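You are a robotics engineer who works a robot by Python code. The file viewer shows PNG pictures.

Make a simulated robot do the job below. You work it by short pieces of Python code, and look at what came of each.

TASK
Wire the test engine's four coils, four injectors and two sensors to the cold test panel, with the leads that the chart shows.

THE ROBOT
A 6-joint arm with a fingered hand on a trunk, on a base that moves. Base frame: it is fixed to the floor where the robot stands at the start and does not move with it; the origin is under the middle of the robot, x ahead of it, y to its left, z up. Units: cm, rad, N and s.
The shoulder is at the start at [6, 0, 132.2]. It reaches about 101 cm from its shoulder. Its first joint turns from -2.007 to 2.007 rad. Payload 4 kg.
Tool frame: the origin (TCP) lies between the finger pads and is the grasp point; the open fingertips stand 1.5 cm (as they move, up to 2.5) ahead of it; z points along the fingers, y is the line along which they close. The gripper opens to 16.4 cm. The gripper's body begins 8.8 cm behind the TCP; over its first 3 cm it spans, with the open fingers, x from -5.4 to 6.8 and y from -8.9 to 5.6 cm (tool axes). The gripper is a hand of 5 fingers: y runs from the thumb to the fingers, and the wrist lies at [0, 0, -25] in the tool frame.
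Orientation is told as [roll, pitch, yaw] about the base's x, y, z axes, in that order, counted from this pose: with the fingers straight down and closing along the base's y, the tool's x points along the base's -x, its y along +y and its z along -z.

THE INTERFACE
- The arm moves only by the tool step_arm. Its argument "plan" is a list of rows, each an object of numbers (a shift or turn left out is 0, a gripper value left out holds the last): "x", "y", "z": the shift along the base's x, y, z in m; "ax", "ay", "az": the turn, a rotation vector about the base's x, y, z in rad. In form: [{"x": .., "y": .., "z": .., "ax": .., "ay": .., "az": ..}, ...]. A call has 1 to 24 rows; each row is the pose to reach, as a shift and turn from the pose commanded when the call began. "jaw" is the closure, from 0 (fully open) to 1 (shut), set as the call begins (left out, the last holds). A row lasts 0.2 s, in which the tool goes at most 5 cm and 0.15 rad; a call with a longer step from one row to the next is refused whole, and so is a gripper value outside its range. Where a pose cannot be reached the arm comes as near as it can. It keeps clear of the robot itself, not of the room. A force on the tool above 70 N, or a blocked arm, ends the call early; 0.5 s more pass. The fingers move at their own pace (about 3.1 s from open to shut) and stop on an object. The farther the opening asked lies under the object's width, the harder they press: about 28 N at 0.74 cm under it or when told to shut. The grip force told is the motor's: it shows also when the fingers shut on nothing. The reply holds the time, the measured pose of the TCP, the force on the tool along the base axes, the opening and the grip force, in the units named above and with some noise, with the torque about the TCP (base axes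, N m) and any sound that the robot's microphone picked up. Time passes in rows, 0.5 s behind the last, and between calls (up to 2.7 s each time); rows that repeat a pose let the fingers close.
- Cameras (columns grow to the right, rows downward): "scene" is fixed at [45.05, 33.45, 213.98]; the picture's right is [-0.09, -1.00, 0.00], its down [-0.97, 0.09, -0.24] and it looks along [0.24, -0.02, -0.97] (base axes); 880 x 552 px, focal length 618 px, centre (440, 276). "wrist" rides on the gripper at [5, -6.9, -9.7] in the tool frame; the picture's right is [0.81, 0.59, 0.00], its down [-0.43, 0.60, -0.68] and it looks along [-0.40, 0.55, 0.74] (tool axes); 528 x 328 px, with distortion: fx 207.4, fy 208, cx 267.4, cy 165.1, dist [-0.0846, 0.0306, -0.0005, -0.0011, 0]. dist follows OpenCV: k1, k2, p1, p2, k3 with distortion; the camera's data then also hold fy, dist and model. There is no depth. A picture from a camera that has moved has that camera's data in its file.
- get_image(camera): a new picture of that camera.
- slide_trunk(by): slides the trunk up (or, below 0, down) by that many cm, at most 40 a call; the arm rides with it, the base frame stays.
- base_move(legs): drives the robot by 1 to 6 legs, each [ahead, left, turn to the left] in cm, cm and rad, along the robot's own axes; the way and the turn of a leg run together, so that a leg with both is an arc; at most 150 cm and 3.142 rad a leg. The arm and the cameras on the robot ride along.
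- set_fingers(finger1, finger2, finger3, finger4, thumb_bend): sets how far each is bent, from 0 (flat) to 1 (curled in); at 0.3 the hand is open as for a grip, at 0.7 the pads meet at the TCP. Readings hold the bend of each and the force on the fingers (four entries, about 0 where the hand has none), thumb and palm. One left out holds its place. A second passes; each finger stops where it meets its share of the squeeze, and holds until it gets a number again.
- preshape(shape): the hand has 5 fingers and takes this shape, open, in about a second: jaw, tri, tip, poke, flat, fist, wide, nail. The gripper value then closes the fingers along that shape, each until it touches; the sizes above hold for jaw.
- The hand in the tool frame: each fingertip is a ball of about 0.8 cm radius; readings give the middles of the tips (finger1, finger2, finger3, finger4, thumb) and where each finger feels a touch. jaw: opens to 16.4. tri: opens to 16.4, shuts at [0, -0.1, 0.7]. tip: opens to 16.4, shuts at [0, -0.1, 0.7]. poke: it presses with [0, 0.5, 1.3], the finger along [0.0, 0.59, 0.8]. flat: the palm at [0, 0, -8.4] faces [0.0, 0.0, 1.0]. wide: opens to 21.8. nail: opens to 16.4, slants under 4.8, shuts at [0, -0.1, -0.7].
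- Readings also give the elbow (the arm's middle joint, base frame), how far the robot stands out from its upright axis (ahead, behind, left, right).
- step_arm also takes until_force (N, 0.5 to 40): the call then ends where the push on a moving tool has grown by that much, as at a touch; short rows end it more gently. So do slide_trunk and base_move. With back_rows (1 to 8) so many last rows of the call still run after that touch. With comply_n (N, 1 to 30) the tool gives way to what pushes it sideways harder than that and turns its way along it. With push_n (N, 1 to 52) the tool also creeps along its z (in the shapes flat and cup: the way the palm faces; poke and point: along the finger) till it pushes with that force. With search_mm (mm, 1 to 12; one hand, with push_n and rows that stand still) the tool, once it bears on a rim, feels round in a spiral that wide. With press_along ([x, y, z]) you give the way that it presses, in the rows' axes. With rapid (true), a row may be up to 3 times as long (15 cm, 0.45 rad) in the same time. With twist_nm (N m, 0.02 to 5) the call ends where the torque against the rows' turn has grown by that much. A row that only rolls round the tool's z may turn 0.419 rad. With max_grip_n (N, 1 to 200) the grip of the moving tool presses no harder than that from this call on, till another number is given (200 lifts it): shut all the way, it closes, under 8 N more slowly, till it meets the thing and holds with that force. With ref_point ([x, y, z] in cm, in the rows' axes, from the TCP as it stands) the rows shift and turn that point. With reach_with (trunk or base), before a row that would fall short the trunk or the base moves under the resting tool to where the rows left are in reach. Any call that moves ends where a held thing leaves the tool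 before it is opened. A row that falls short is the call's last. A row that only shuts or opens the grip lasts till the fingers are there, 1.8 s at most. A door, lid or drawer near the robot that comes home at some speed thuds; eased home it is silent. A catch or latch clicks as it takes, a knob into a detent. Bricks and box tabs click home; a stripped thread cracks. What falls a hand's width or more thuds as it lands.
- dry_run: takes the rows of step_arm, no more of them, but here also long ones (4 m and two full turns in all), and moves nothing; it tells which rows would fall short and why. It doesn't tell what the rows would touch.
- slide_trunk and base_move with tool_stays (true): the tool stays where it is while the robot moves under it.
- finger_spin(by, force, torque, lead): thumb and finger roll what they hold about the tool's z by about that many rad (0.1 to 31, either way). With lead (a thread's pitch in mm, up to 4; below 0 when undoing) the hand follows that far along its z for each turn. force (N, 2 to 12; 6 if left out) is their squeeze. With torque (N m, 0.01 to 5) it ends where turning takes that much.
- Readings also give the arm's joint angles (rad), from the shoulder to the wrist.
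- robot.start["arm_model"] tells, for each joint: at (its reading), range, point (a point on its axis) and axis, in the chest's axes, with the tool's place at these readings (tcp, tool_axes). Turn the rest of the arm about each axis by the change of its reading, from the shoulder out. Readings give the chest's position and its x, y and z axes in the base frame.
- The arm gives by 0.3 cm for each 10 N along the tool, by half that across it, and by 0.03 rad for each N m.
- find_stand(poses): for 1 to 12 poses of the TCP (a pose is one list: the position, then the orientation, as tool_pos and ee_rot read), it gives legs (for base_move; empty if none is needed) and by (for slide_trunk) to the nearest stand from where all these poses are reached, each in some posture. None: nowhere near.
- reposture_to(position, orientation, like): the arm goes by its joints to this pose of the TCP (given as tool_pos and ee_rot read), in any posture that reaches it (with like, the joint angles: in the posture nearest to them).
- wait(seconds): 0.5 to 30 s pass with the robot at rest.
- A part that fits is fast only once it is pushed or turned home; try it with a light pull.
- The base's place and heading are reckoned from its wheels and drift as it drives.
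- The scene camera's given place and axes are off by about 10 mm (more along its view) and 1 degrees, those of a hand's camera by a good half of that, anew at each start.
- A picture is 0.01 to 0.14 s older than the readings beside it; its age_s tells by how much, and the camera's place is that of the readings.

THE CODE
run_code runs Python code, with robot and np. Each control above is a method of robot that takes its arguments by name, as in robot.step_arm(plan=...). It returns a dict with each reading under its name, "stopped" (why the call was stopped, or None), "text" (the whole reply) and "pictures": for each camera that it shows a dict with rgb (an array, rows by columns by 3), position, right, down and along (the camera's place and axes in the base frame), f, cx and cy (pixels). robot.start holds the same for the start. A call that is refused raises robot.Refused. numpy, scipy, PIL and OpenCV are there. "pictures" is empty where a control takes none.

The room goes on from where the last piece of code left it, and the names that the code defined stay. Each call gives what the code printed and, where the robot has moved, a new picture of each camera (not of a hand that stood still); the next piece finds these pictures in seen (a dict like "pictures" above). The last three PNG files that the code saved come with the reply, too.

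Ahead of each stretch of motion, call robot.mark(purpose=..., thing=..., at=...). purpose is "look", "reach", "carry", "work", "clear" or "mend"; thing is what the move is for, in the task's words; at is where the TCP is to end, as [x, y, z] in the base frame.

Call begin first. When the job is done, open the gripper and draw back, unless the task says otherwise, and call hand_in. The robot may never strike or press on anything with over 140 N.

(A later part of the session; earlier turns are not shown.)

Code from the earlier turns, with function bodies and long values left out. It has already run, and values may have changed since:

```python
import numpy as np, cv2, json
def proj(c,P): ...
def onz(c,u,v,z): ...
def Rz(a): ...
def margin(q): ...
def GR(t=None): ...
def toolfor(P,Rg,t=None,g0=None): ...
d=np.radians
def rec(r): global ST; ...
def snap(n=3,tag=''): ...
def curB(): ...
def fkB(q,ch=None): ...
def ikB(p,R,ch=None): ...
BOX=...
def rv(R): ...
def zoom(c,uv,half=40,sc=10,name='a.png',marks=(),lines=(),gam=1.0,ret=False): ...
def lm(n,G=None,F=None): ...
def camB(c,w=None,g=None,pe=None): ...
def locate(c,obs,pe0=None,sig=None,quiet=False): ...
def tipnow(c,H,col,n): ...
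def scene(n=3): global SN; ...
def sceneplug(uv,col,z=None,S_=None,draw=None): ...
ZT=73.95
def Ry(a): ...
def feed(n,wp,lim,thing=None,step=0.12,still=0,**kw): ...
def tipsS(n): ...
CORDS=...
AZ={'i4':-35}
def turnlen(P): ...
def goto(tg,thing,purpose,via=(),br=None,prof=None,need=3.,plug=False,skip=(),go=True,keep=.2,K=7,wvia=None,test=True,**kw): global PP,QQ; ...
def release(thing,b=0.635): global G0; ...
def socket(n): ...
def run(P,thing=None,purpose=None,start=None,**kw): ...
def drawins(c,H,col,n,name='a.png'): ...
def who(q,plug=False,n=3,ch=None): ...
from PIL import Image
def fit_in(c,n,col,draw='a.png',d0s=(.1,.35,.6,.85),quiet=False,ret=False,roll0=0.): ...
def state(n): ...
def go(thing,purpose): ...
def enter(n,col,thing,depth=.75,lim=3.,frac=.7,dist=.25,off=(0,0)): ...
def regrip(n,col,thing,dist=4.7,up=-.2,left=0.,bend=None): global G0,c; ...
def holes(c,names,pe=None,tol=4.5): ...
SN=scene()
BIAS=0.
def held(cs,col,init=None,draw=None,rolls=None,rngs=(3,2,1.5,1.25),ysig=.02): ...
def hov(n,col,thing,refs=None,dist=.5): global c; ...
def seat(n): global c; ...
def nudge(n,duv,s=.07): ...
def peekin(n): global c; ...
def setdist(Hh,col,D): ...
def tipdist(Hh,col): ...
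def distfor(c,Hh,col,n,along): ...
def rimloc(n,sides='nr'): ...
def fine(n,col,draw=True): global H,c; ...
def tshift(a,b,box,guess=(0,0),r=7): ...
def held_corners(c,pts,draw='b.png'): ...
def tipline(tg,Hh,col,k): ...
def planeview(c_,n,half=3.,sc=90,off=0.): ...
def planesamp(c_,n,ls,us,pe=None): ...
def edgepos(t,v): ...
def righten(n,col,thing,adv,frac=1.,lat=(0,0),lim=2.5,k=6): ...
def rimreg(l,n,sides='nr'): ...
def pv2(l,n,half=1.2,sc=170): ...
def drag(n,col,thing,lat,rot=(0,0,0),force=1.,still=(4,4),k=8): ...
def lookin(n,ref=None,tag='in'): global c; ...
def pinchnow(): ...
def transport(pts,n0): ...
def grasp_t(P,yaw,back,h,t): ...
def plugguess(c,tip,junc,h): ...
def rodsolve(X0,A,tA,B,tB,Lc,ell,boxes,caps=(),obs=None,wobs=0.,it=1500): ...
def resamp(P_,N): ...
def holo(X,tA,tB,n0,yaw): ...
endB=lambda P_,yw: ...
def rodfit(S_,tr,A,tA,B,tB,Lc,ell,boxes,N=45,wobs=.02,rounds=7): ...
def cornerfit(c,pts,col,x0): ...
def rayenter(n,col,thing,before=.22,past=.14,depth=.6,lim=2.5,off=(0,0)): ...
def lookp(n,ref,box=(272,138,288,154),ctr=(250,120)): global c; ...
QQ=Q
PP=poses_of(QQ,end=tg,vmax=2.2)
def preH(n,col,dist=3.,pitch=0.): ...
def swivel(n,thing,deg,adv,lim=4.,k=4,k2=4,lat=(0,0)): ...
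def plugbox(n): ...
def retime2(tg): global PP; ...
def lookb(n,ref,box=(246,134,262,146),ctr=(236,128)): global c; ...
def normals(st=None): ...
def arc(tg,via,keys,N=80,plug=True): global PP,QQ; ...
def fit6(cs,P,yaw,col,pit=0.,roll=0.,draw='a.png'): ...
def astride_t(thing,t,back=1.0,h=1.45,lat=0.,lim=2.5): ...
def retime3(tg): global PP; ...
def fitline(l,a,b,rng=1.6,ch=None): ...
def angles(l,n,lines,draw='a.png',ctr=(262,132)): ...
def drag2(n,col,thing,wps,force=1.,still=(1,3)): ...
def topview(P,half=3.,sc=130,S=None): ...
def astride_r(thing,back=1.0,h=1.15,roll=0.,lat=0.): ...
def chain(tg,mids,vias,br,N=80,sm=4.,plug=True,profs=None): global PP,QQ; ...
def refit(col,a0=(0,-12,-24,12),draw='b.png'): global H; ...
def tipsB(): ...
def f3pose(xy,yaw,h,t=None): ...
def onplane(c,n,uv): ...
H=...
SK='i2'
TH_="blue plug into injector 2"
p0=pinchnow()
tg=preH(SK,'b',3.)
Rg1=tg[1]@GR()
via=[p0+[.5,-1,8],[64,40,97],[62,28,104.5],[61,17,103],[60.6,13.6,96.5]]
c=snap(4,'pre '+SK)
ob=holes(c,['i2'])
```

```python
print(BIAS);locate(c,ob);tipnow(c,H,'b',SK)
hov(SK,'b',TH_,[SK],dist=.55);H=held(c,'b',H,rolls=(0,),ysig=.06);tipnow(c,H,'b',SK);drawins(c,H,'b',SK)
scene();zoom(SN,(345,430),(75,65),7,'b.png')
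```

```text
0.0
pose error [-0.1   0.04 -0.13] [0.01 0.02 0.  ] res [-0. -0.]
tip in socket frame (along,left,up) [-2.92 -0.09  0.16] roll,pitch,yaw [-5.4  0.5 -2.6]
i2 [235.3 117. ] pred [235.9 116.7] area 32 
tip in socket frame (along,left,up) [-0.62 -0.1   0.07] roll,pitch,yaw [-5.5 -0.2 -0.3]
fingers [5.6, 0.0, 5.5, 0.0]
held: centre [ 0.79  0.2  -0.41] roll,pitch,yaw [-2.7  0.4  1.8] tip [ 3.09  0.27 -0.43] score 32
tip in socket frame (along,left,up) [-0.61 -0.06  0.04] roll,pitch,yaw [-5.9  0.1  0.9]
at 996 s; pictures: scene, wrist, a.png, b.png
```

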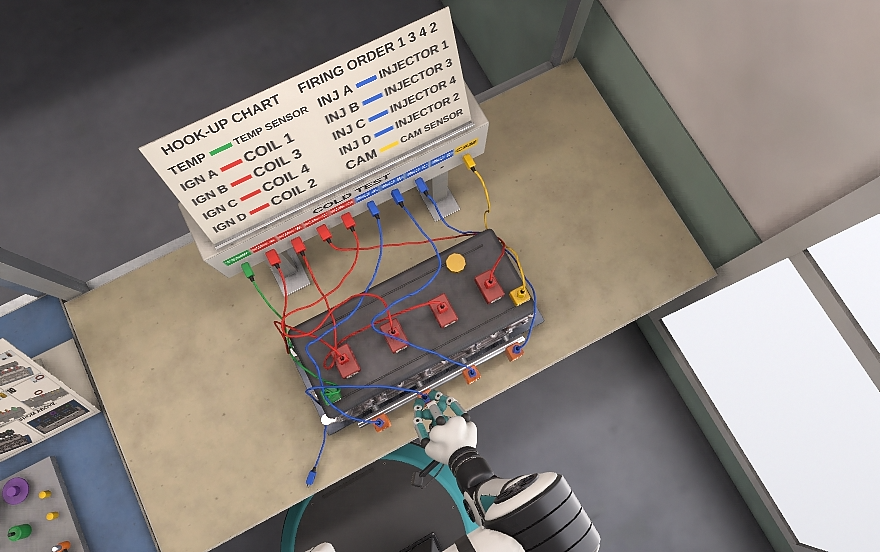

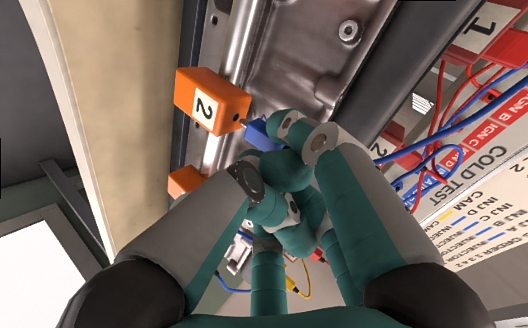

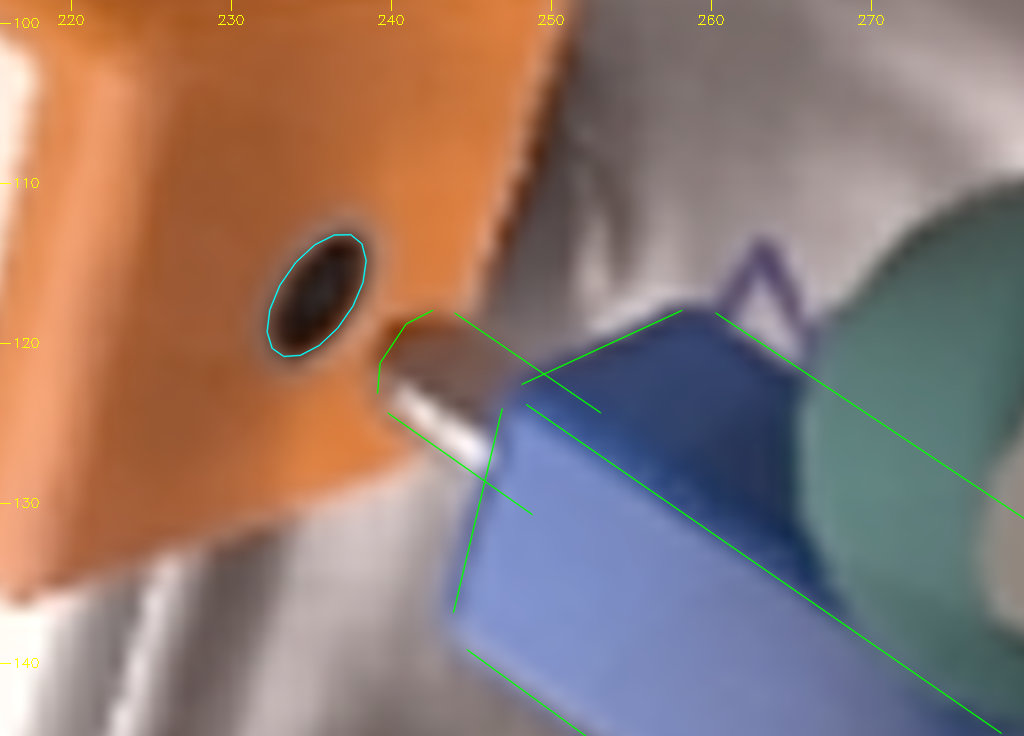

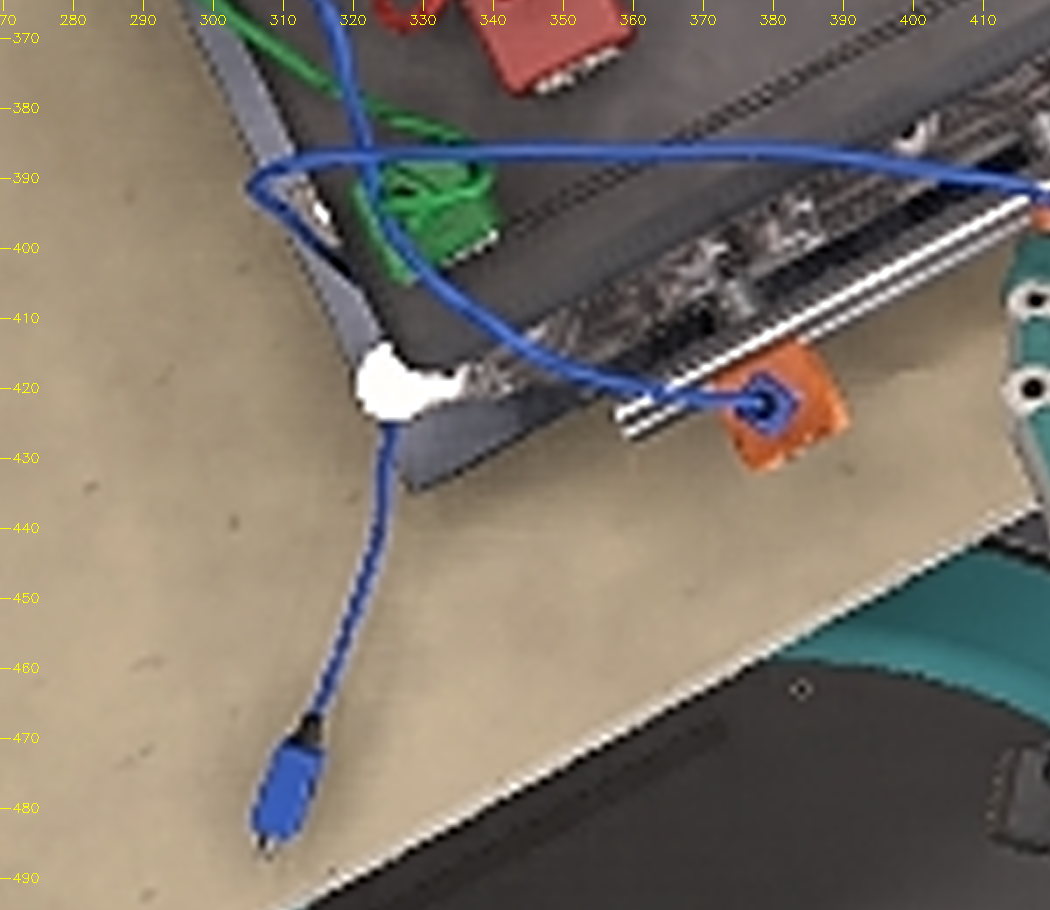

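```python
cfree=c;enter(SK,'b',TH_,depth=.5,lim=2.2,off=(.1,-.12));lookb(SK,cfree,(243,126,262,144),(246,125));print(normals())
```

```text
to target [0.5  0.01 0.03] force [-0.1  0.4  0.3] fingers [5.4, 5.7] stopped in row 7: the force on the tool 
tip in socket frame (along,left,up) [ 0.24  0.1  -0.16] roll,pitch,yaw [-5.9  0.3  0.4]
body shift (array([0.5, 0.5]), 0.87)
([[0.08, 0.6, -0.01], [0.08, -0.42, -0.12]], np.float64(2.52))
at 998 s; pictures: scene, wrist, a.png
```

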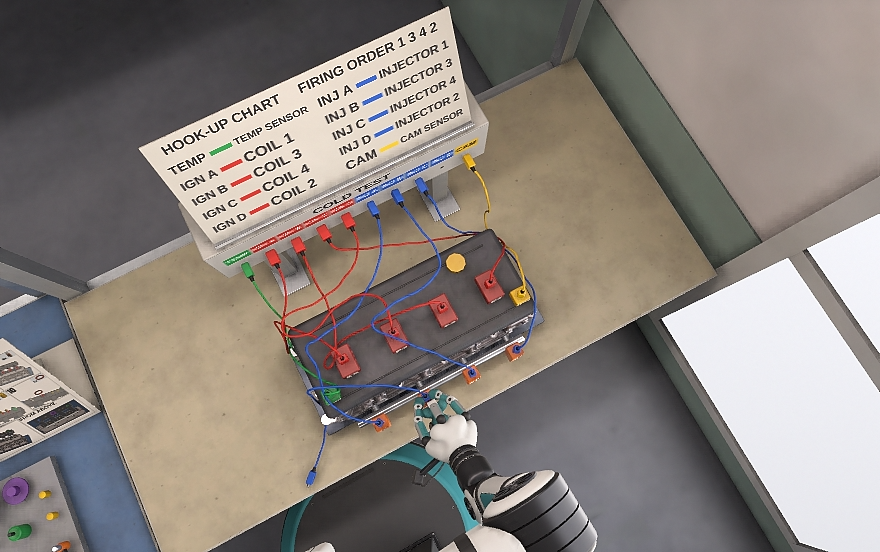

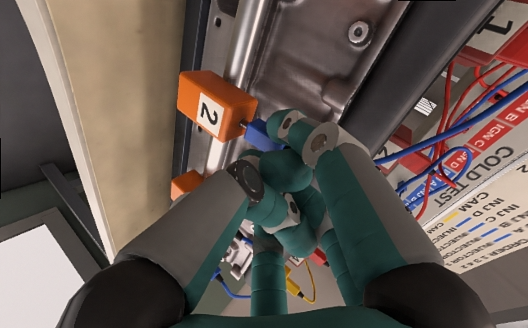

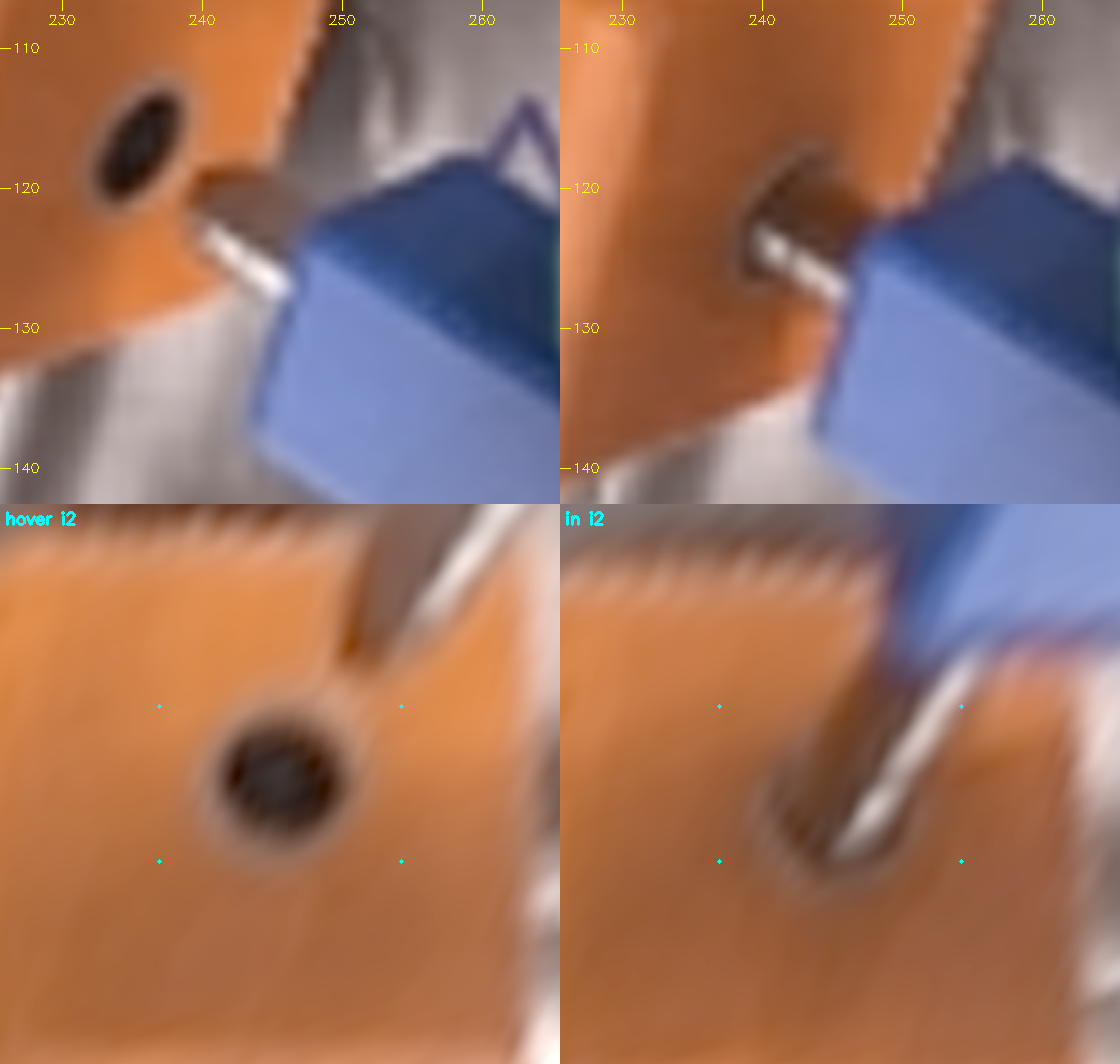

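```python
nudge(SK,(-.9,-.2))
x=fit_in(c,SK,'b',d0s=(0.,.15,.3),roll0=d(-6),draw=None)
l=float(np.clip(np.degrees(x[3])*.03,-.1,.1));u=float(np.clip(-np.degrees(x[2])*.03,-.1,.1));print(l,u)
r=feed(SK,[(.2,l*.6,u*.6),(.9,l,u)],5.5,TH_,step=.1);seat(SK);x=fit_in(c,SK,'b',d0s=(.2,.35,.5),roll0=d(-6));print(normals())
```

```text
in i2 depth 0.15 roll,pitch,yaw [-4.5 -2.1 -1.5] off [ 0.   -0.01] pinch on plug [-0.75 -0.15  0.33] score 31
-0.04483280175414537 0.06234397217505846
moved [ 0.46 -0.11  0.17] force [-2.1  0.3  0. ] fingers 5.6 5.8 ['stopped in row 9: the force on the tool changed by as much as was asked; the commanded pos']
home i2 depth 0.51 roll,pitch,yaw [-5.8 -3.5  0.4] off [-0.01 -0.01] pinch on plug [-0.76 -0.21  0.51] score 31
([[0.1, 0.46, 0.18], [0.14, -0.52, -0.08]], np.float64(2.46))
at 1000 s; pictures: scene, wrist, b.png, a.png
```

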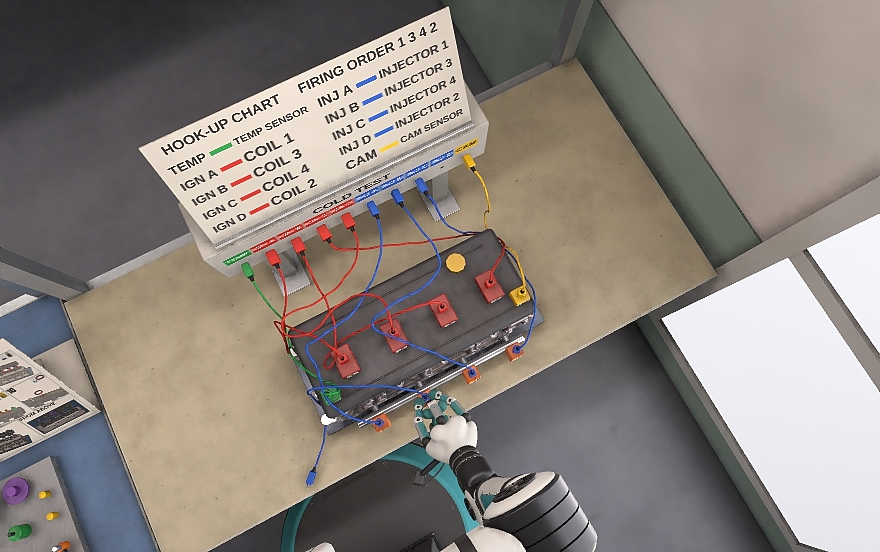

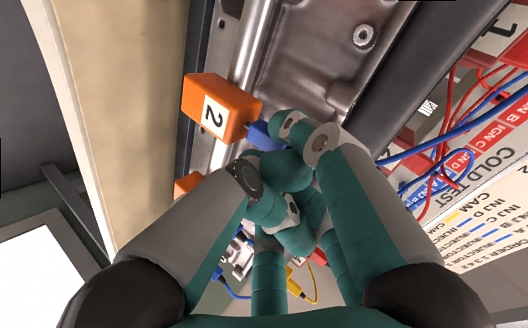

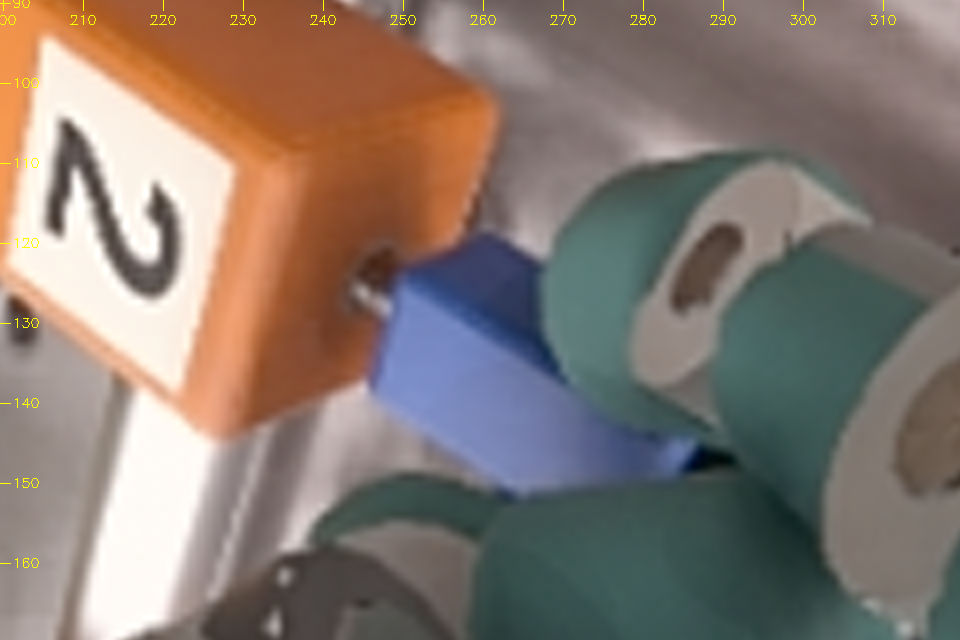

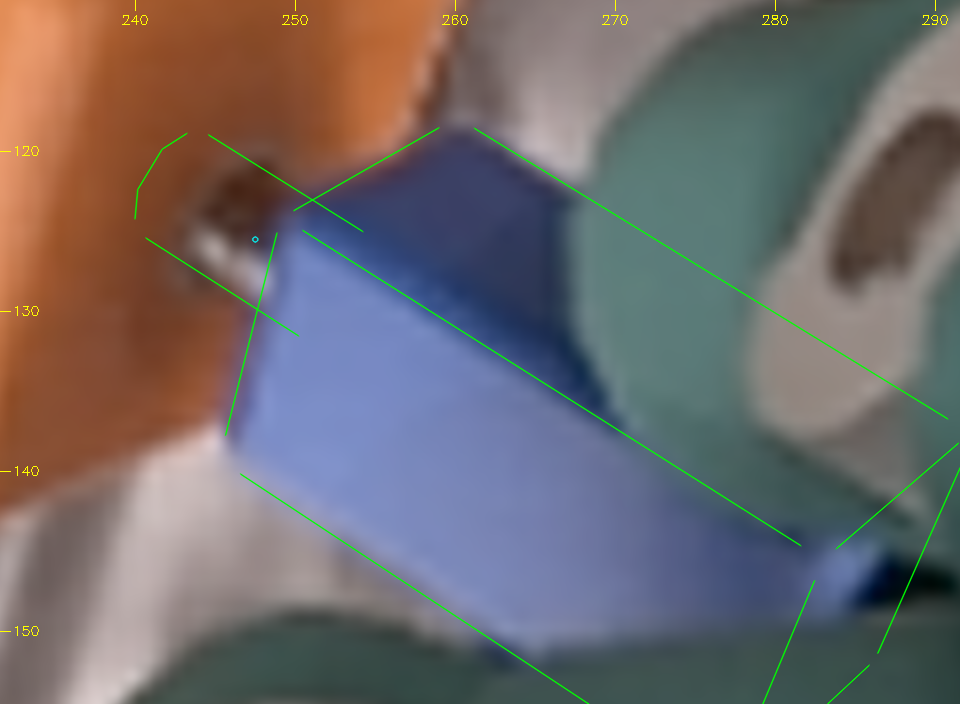

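```python
q=regrip(SK,'b',TH_,dist=4.55,up=-.12,left=0.)
if q is not None: x=fit_in(c,SK,'b',d0s=(.2,.35,.5),roll0=d(-6));zoom(c,(260,130),(60,40),8,'b.png',gam=.7)
```

```text
tips f1,f3,f2 (along,left,up) [[-4.59, -2.1, -0.11], [-4.55, 2.14, -0.16], [-4.3, 0.24, 2.48]]
behind i2 depth 0.39 roll,pitch,yaw [-6.1 -8.9 -2.8] off [-0.01 -0.03] pinch on plug [-2.56 -0.22  0.61] score 74
at 1002 s; pictures: scene, wrist, a.png, b.png
```

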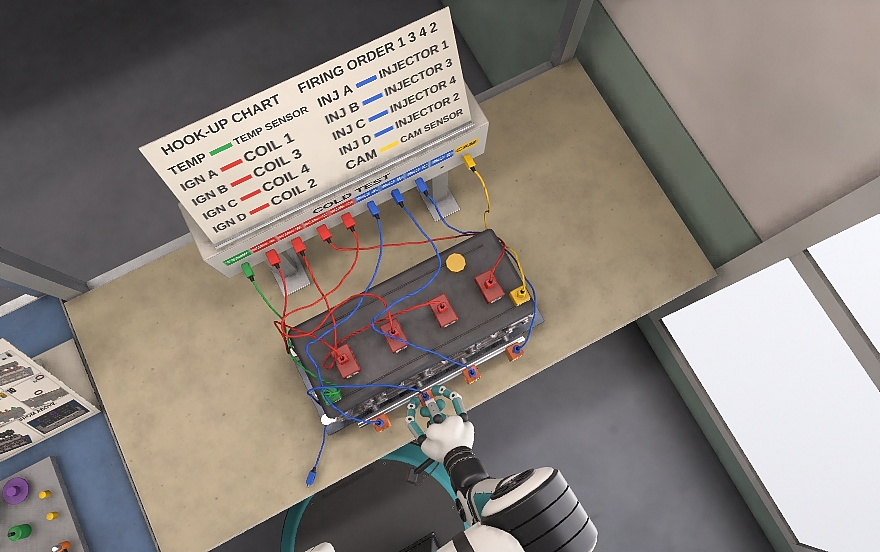

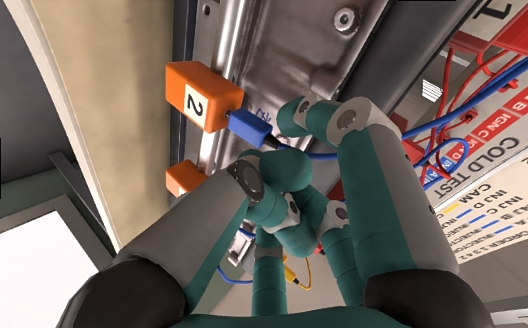

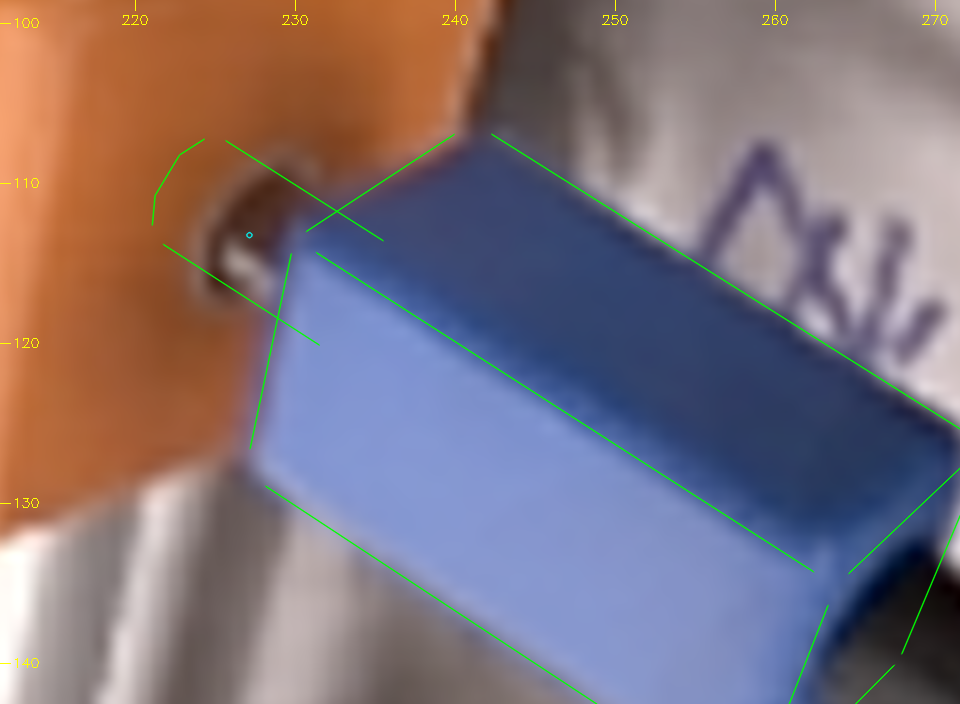

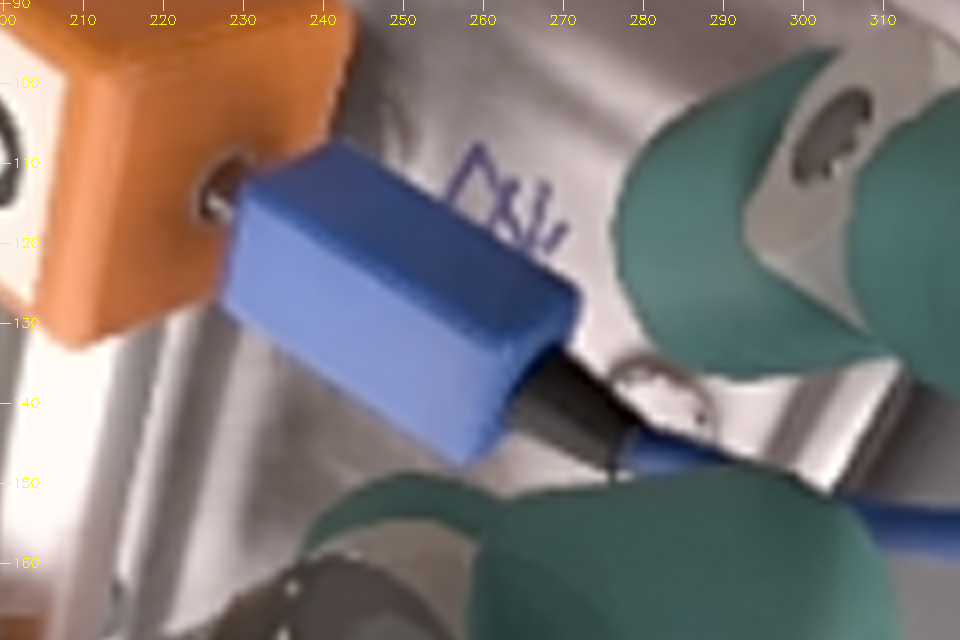

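```python
ims=[scene() for k in range(4)];S4=dict(SN);S4['rgb']=np.mean([s['rgb'].astype(float) for s in ims],0).astype(np.uint8) if ims[0] is not None else SN['rgb']
S_,Rs=socket(SK);im=topview(S_+[0,0,3.3],half=3.,sc=130,S=S4).copy()
def px(P,ctr=S_+[0,0,3.3]):
    X=onz(S4,*proj(S4,P),ctr[2]);return (int((ctr[1]-X[1]+3)*130),int((ctr[0]-X[0]+3)*130))
T=curB()[0]+c['pe'][:3]+np.array(ST['fingertips'])@curB()[1].T
for P_,col_ in [(S_+[0,0,3.3],(255,255,0)),(T[0],(255,0,0)),(T[2],(255,0,0))]+[(S_+[a,b,0],(255,255,255)) for a in(-1.6,1.6) for b in(-1.6,1.6)]: cv2.circle(im,px(P_),5,col_,-1)
Image.fromarray(im).save('a.png')
```

```text
at 1002 s; pictures: a.png
```

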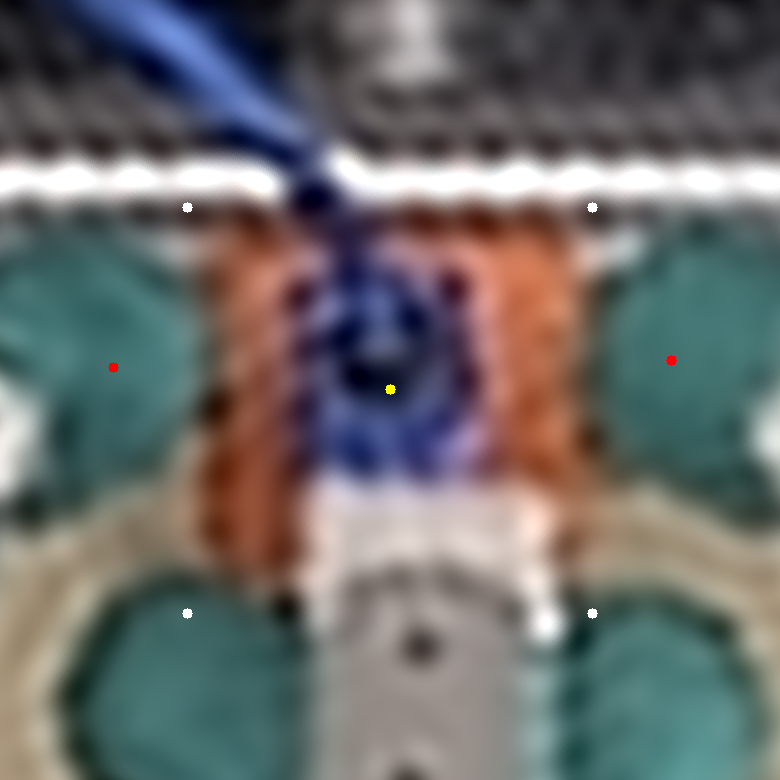

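```python
p,R=curB();r=run([(p+Rs@[0,0,-.27],R)],TH_,"work")
r=rec(robot.set_fingers(finger1=.70,finger3=.70));print(r['finger forces'],r['bend']);q=tipsS(SK)
seat(SK);state(SK);x=fit_in(c,SK,'b',d0s=(.3,.45,.6),roll0=d(-6))
```

```text
[2.0, 0.1, 1.6, 0.0, 0.0, 0.0] [0.67, 0.82, 0.69, 0.9, 1.0]
tips f1,f3,f2 (along,left,up) [[-4.06, -1.05, -0.13], [-4.14, 0.79, 0.06], [-4.21, 0.31, 2.37]]
touch [[-3.98, -0.46, -0.16], [-4.07, 0.3, -0.22]] hand centre [-4.08 -0.16 -0.47]
home i2 depth 0.44 roll,pitch,yaw [-6.1 -4.2 -0.9] off [ 0.01 -0.01] pinch on plug [-2.2  -0.18  0.17] score 62
at 1004 s; pictures: scene, wrist, b.png, a.png
```

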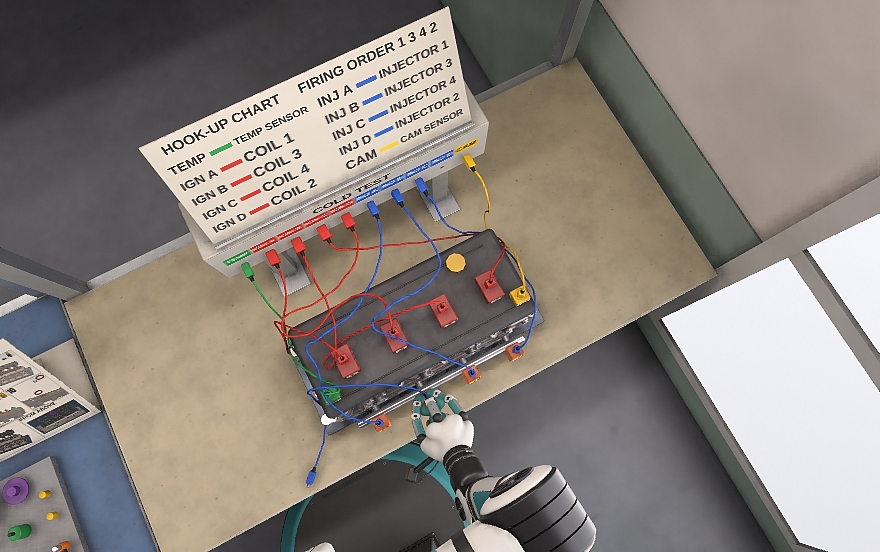

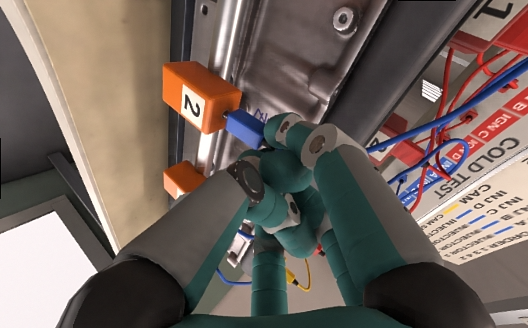

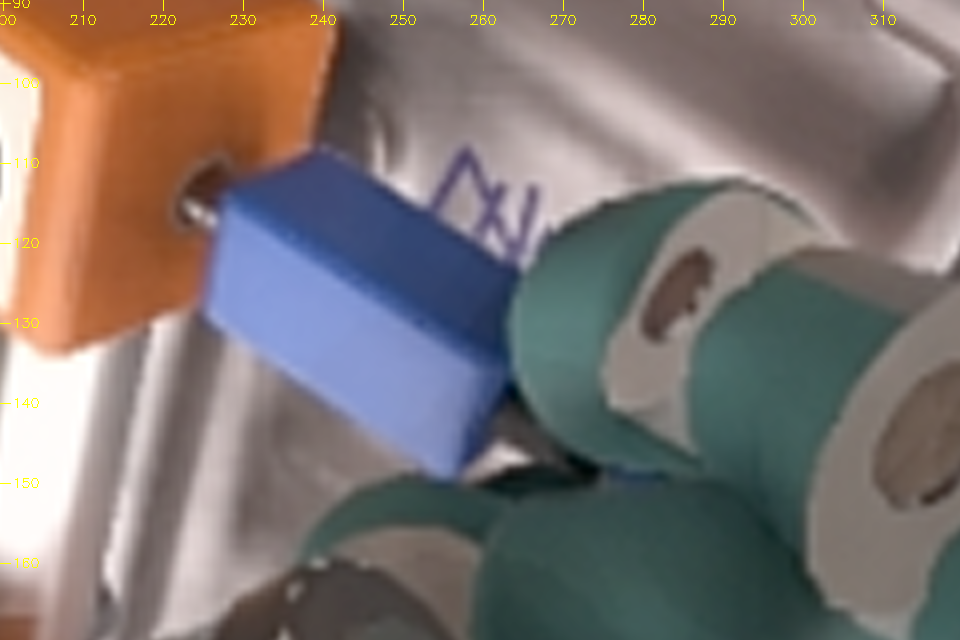

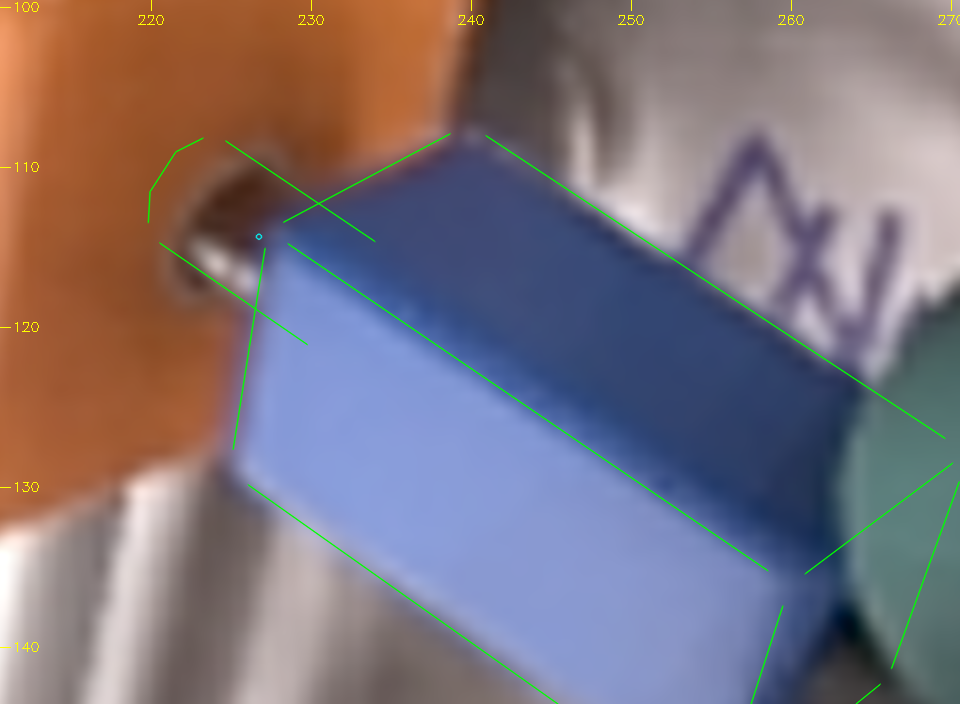

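```python
r=feed(SK,[(.12,.05,.08),(.45,.1,.16),(1.6,.11,.22)],16,TH_,step=.15);seat(SK);x=fit_in(c,SK,'b',d0s=(.5,.7,.9),roll0=d(-6))
```

```text
moved [0.83 0.15 0.25] force [-2.  -1.   2.8] fingers 3.5 3.0 ['heard: snap', 'stopped in row 13: the force on the tool changed by as much as was asked; the commanded po']
home i2 depth 0.92 roll,pitch,yaw [-9.  -5.3 -0.3] off [ 0.04 -0.  ] pinch on plug [-1.84 -0.18  0.29] score 60
at 1007 s; pictures: scene, wrist, b.png, a.png
```

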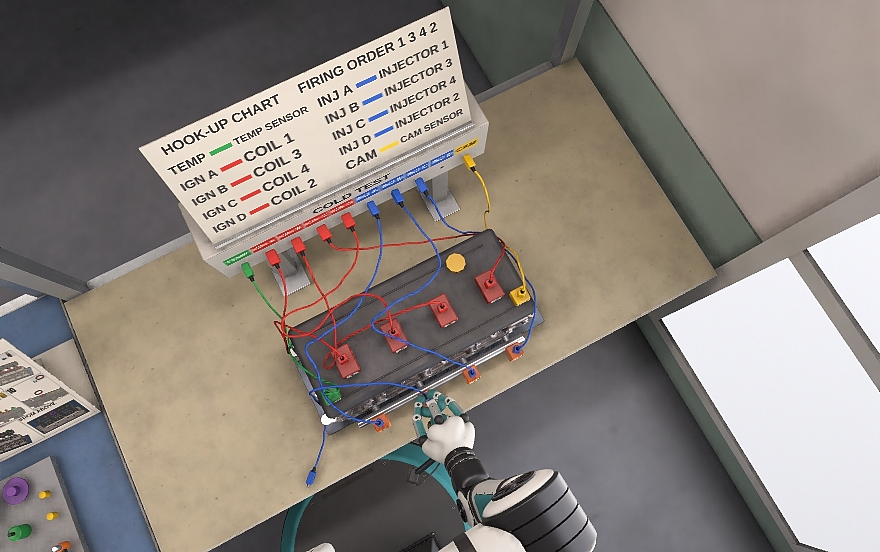

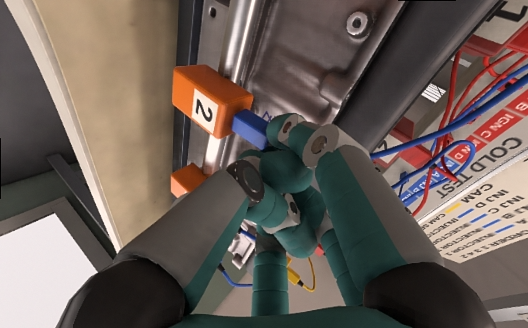

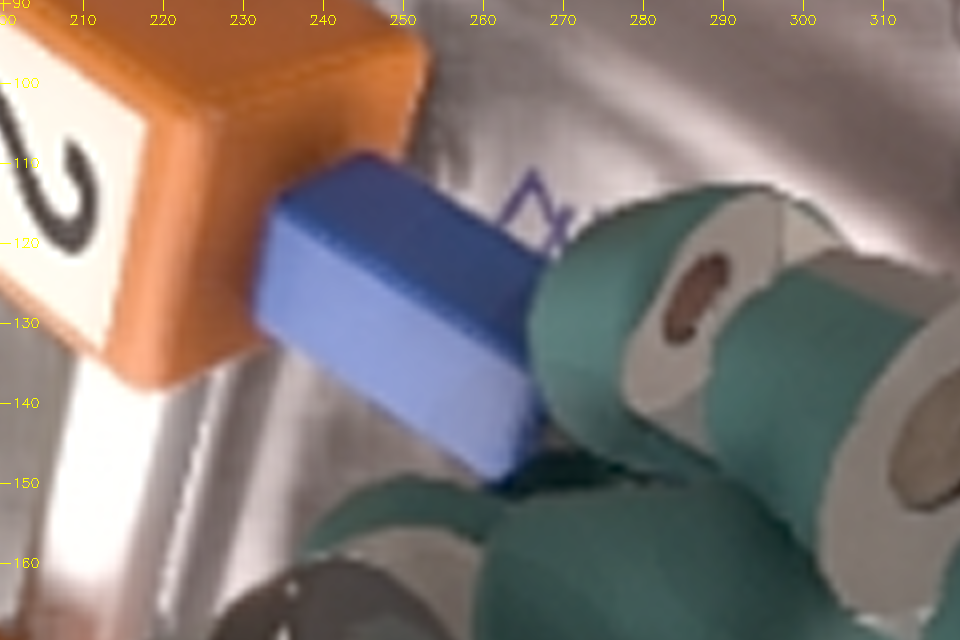

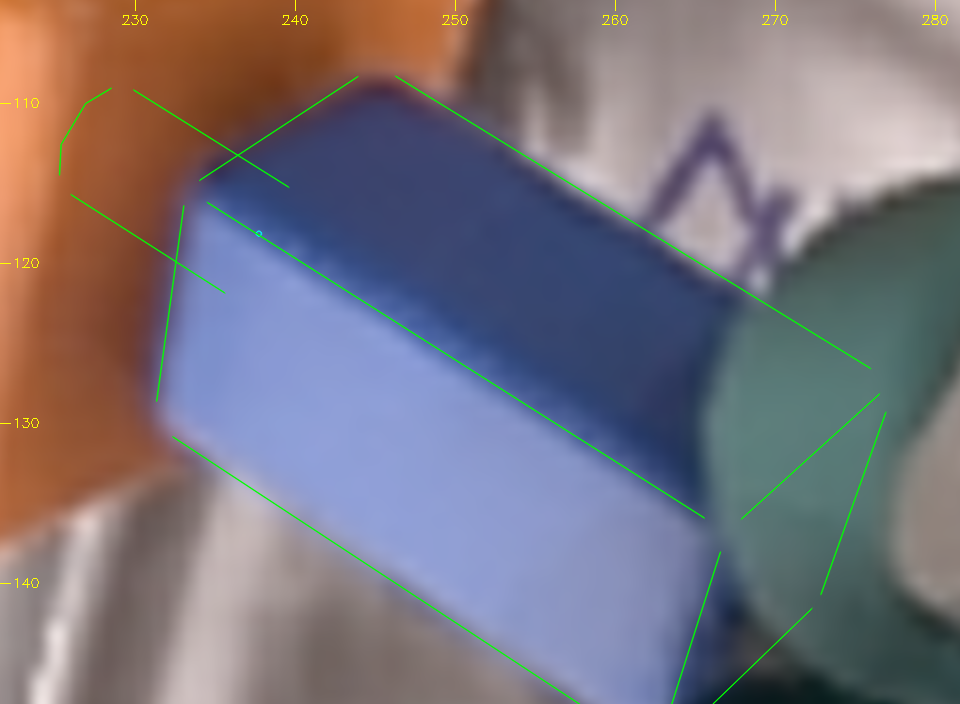

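```python
release(TH_,.635);tipsS(SK);print(ST['bend'])
scene();PLUG,PYAW=sceneplug((310.5,477),'b',draw='a.png')
print([onz(SN,*uv,ZT+.3).round(1) for uv in[(314,467),(320,453),(324,438),(325,425)]])
for t in (37,30,22,15):
  for dy in (0,-10,10):
    p,R=grasp_t(PLUG,PYAW+d(dy),1.0,1.15,d(t))
    print(t,dy,[(q.round(2).tolist(),round(margin(q),2),[w for w in who(q,n=3) if w[1]!='table'][:2]) for q in ikB(p,R) if margin(q)>.03])
```

```text
fingers [0.1, 0.0, 0.0, 0.0, 0.0, 0.0] []
tips f1,f3,f2 (along,left,up) [[-3.63, -2.16, -0.16], [-3.68, 2.14, -0.22], [-3.34, 0.33, 2.46]]
[0.63, 0.82, 0.63, 0.89, 1.0]
scene plug [57.94 43.65 74.75] yaw 134
[array([59.5, 42.2, 74.2]), array([61.6, 39.8, 74.2]), array([64.1, 37.6, 74.2]), array([66.6, 36.2, 74.2])]
37 0 [([0.39, 1.7, 1.57, 0.5, 0.54, 0.54], 0.88, [(-3.7, 'temp', 26), (-3.0, 'tplug', 26)]), ([0.39, 1.7, 1.57, -2.64, -0.54, -2.6], 0.22, [(-3.7, 'temp', 26), (-3.0, 'tplug', 26)])]
37 -10 [([0.47, 1.7, 1.59, 0.64, 0.52, 0.49], 0.9, [(-4.2, 'I1', 26), (-3.8, 'temp', 26)]), ([0.47, 1.7, 1.59, -2.5, -0.52, -2.65], 0.35, [(-4.2, 'I1', 26), (-3.8, 'temp', 26)])]
37 10 [([0.31, 1.7, 1.54, 0.37, 0.55, 0.58], 0.86, [(-1.9, 'engine', 26), (-1.6, 'temp', 26)]), ([0.31, 1.7, 1.54, -2.78, -0.55, -2.56], 0.09, [(-1.9, 'engine', 26), (-1.6, 'temp', 26)])]
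30 0 [([0.36, 1.65, 1.68, 0.66, 0.36, 0.41], 0.89, [(-1.3, 'temp', 26), (-0.9, 'I1', 26)]), ([0.36, 1.65, 1.68, -2.48, -0.36, -2.74], 0.27, [(-1.3, 'temp', 26), (-0.9, 'I1', 26)])]
30 -10 [([0.42, 1.66, 1.7, 0.86, 0.36, 0.31], 0.87, [(-1.4, 'temp', 26), (-1.2, 'I1', 26)]), ([0.42, 1.66, 1.7, -2.28, -0.36, -2.84], 0.17, [(-1.4, 'temp', 26), (-1.2, 'I1', 26)])]
30 10 [([0.29, 1.65, 1.66, 0.49, 0.37, 0.48], 0.91, [(0.2, 'temp', 26), (0.3, 'engine', 26)]), ([0.29, 1.65, 1.66, -2.66, -0.37, -2.66], 0.21, [(0.2, 'temp', 26), (0.3, 'engine', 26)])]
22 0 [([0.3, 1.62, 1.78, 1.19, 0.19, -0.07], 0.78, [(1.9, 'engine', 26), (2.1, 'temp', 26)])]
22 -10 [([0.36, 1.63, 1.8, 1.45, 0.22, -0.22], 0.76, [(1.6, 'engine', 26), (2.0, 'temp', 26)]), ([0.36, 1.63, 1.8, -1.69, -0.22, 2.92], 0.08, [(1.6, 'engine', 26), (2.0, 'temp', 26)])]
22 10 [([0.25, 1.62, 1.77, 0.91, 0.18, 0.1], 0.8, [(2.7, 'engine', 26), (2.8, 'temp', 26)])]
15 0 [([0.25, 1.61, 1.86, 2.24, 0.18, -1.07], 0.62, [(4.2, 'plate', 12), (4.5, 'engine', 26)]), ([0.25, 1.61, 1.86, -0.9, -0.18, 2.07], 0.7, [(4.2, 'plate', 12), (4.5, 'engine', 26)])]
15 -10 [([0.29, 1.62, 1.87, 2.29, 0.22, -0.99], 0.57, [(4.2, 'plate', 12), (4.3, 'engine', 26)]), ([0.29, 1.62, 1.87, -0.85, -0.22, 2.15], 0.69, [(4.2, 'plate', 12), (4.3, 'engine', 26)])]
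15 10 [([0.21, 1.61, 1.85, 2.21, 0.13, -1.16], 0.65, [(4.5, 'plate', 12), (4.9, 'engine', 26)]), ([0.21, 1.61, 1.85, -0.93, -0.13, 1.98], 0.72, [(4.5, 'plate', 12), (4.9, 'engine', 26)])]
at 1008 s; pictures: scene, wrist, a.png
```

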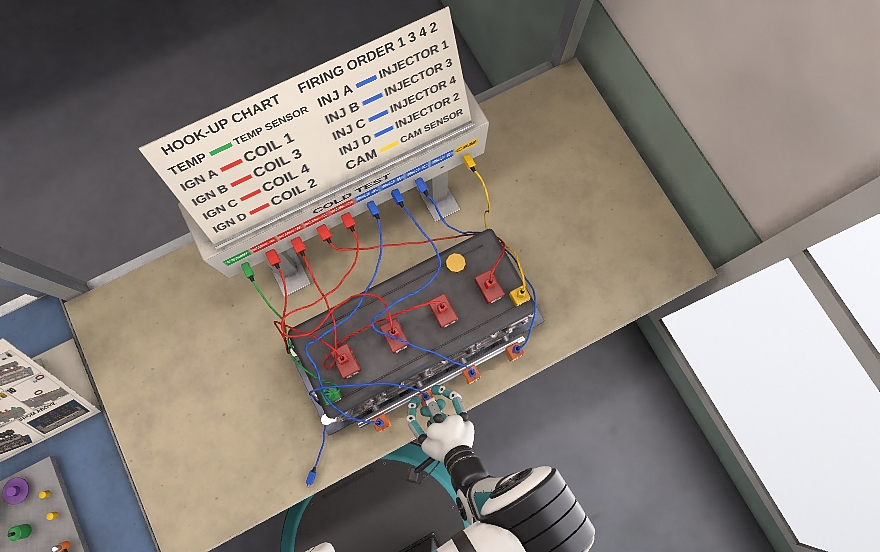

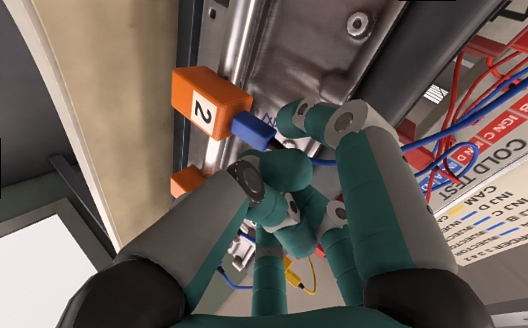

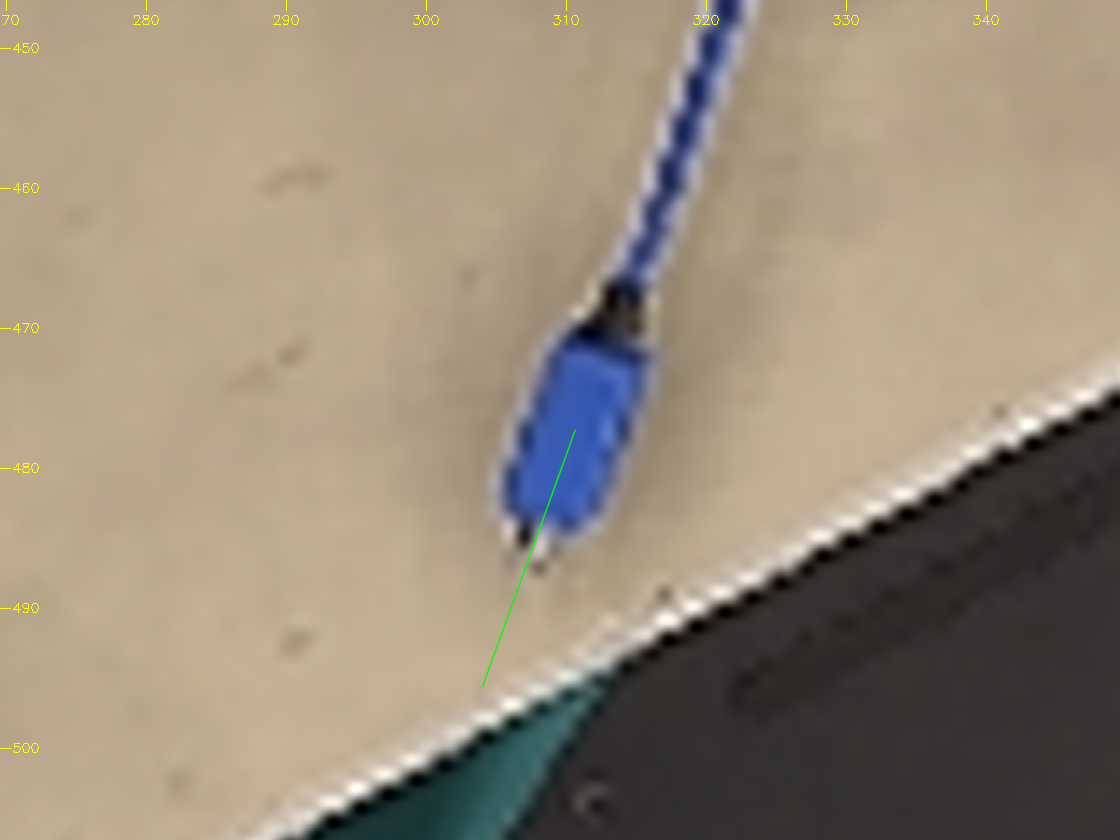

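```python
pts=[((421,393),92),((400,388.5),95),((380,386),98),((355,386),101),((335,386.5),103),((322,386.5),101.5),((311,388),98),((306,391),93),((313,398),85),((321,406),79),((325,425),75.5),((324,438),74.3)]
L=np.array([S_+[0,0,4.1]]+[onz(SN,*uv,z_) for uv,z_ in pts]);print(L.round(1).tolist(),np.linalg.norm(np.diff(L,axis=0),axis=1).sum()+7)
CORDS['I2']=L;BOX['pli2']=(np.array([60.0,12.54,85.22]),np.array([61.8,14.34,88.02]))
cc=snap(3,'after i2');cam=camB(cc);zoom(cc,(430,130),(98,110),5,'a.png',gam=.8,marks=[proj(cam,P_) for P_ in L[1:6]])
WHAT="free plug of injector 2's blue lead"
for t in (26,24,22,20):
    p,R=grasp_t(PLUG,PYAW+d(3),1.1,1.35,d(t));q=ikB(p,R)[0];print(t,q.round(2),[w for w in who(q,n=6) if w[1]!='table'][:5])
for pt in (15,22):
    Rg=Rz(PYAW+d(3))@Ry(d(pt));tg=toolfor(PLUG+Rg@[-4.0,0,4.4],Rg);print(pt,[(q.round(2).tolist(),who(q,n=3)) for q in ikB(*tg)])
```

```text
[[60.9, 13.4, 89.3], [61.8, 13.9, 92.0], [64.3, 17.1, 95.0], [66.2, 20.1, 98.0], [68.1, 24.1, 101.0], [69.4, 27.1, 103.0], [70.8, 29.4, 101.5], [72.0, 31.9, 98.0], [72.6, 33.7, 93.0], [71.8, 34.4, 85.0], [70.2, 34.5, 79.0], [66.5, 36.0, 75.5], [64.1, 37.6, 74.3]] 64.33194015947511
26 [0.32 1.63 1.73 0.77 0.27 0.28] [(0.6, 'temp', 26), (0.9, 'I1', 26), (0.9, 'tplug', 26), (1.0, 'engine', 26), (1.4, 'tboot', 26)]
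24 [0.3  1.62 1.76 0.91 0.23 0.16] [(1.4, 'temp', 26), (1.6, 'engine', 26), (1.6, 'tplug', 26), (1.8, 'I1', 26), (2.2, 'tboot', 26)]
22 [ 0.29  1.62  1.78  1.1   0.19 -0.01] [(2.2, 'engine', 26), (2.2, 'temp', 26), (2.4, 'tplug', 26), (2.6, 'I1', 26), (3.0, 'tboot', 26)]
20 [ 0.28  1.61  1.81  1.36  0.16 -0.27] [(2.9, 'engine', 26), (3.1, 'temp', 26), (3.3, 'tplug', 26), (3.5, 'I1', 26), (3.8, 'plate', 12)]
15 [([0.32, 1.48, 1.9, 0.96, 0.2, 0.09], [(2.5, 'tboot', 26), (2.6, 'engine', 25), (2.7, 'G', 26)]), ([0.32, 1.48, 1.9, -2.18, -0.2, -3.05], [(2.5, 'tboot', 26), (2.6, 'engine', 25), (2.7, 'G', 26)])]
22 [([0.26, 1.46, 2.0, 2.17, 0.15, -1.06], [(4.2, 'engine', 19), (5.4, 'table', 0), (6.2, 'tboot', 26)]), ([0.26, 1.46, 2.0, -0.97, -0.15, 2.09], [(4.2, 'engine', 19), (5.4, 'table', 0), (6.2, 'tboot', 26)])]
at 1008 s; pictures: a.png
```

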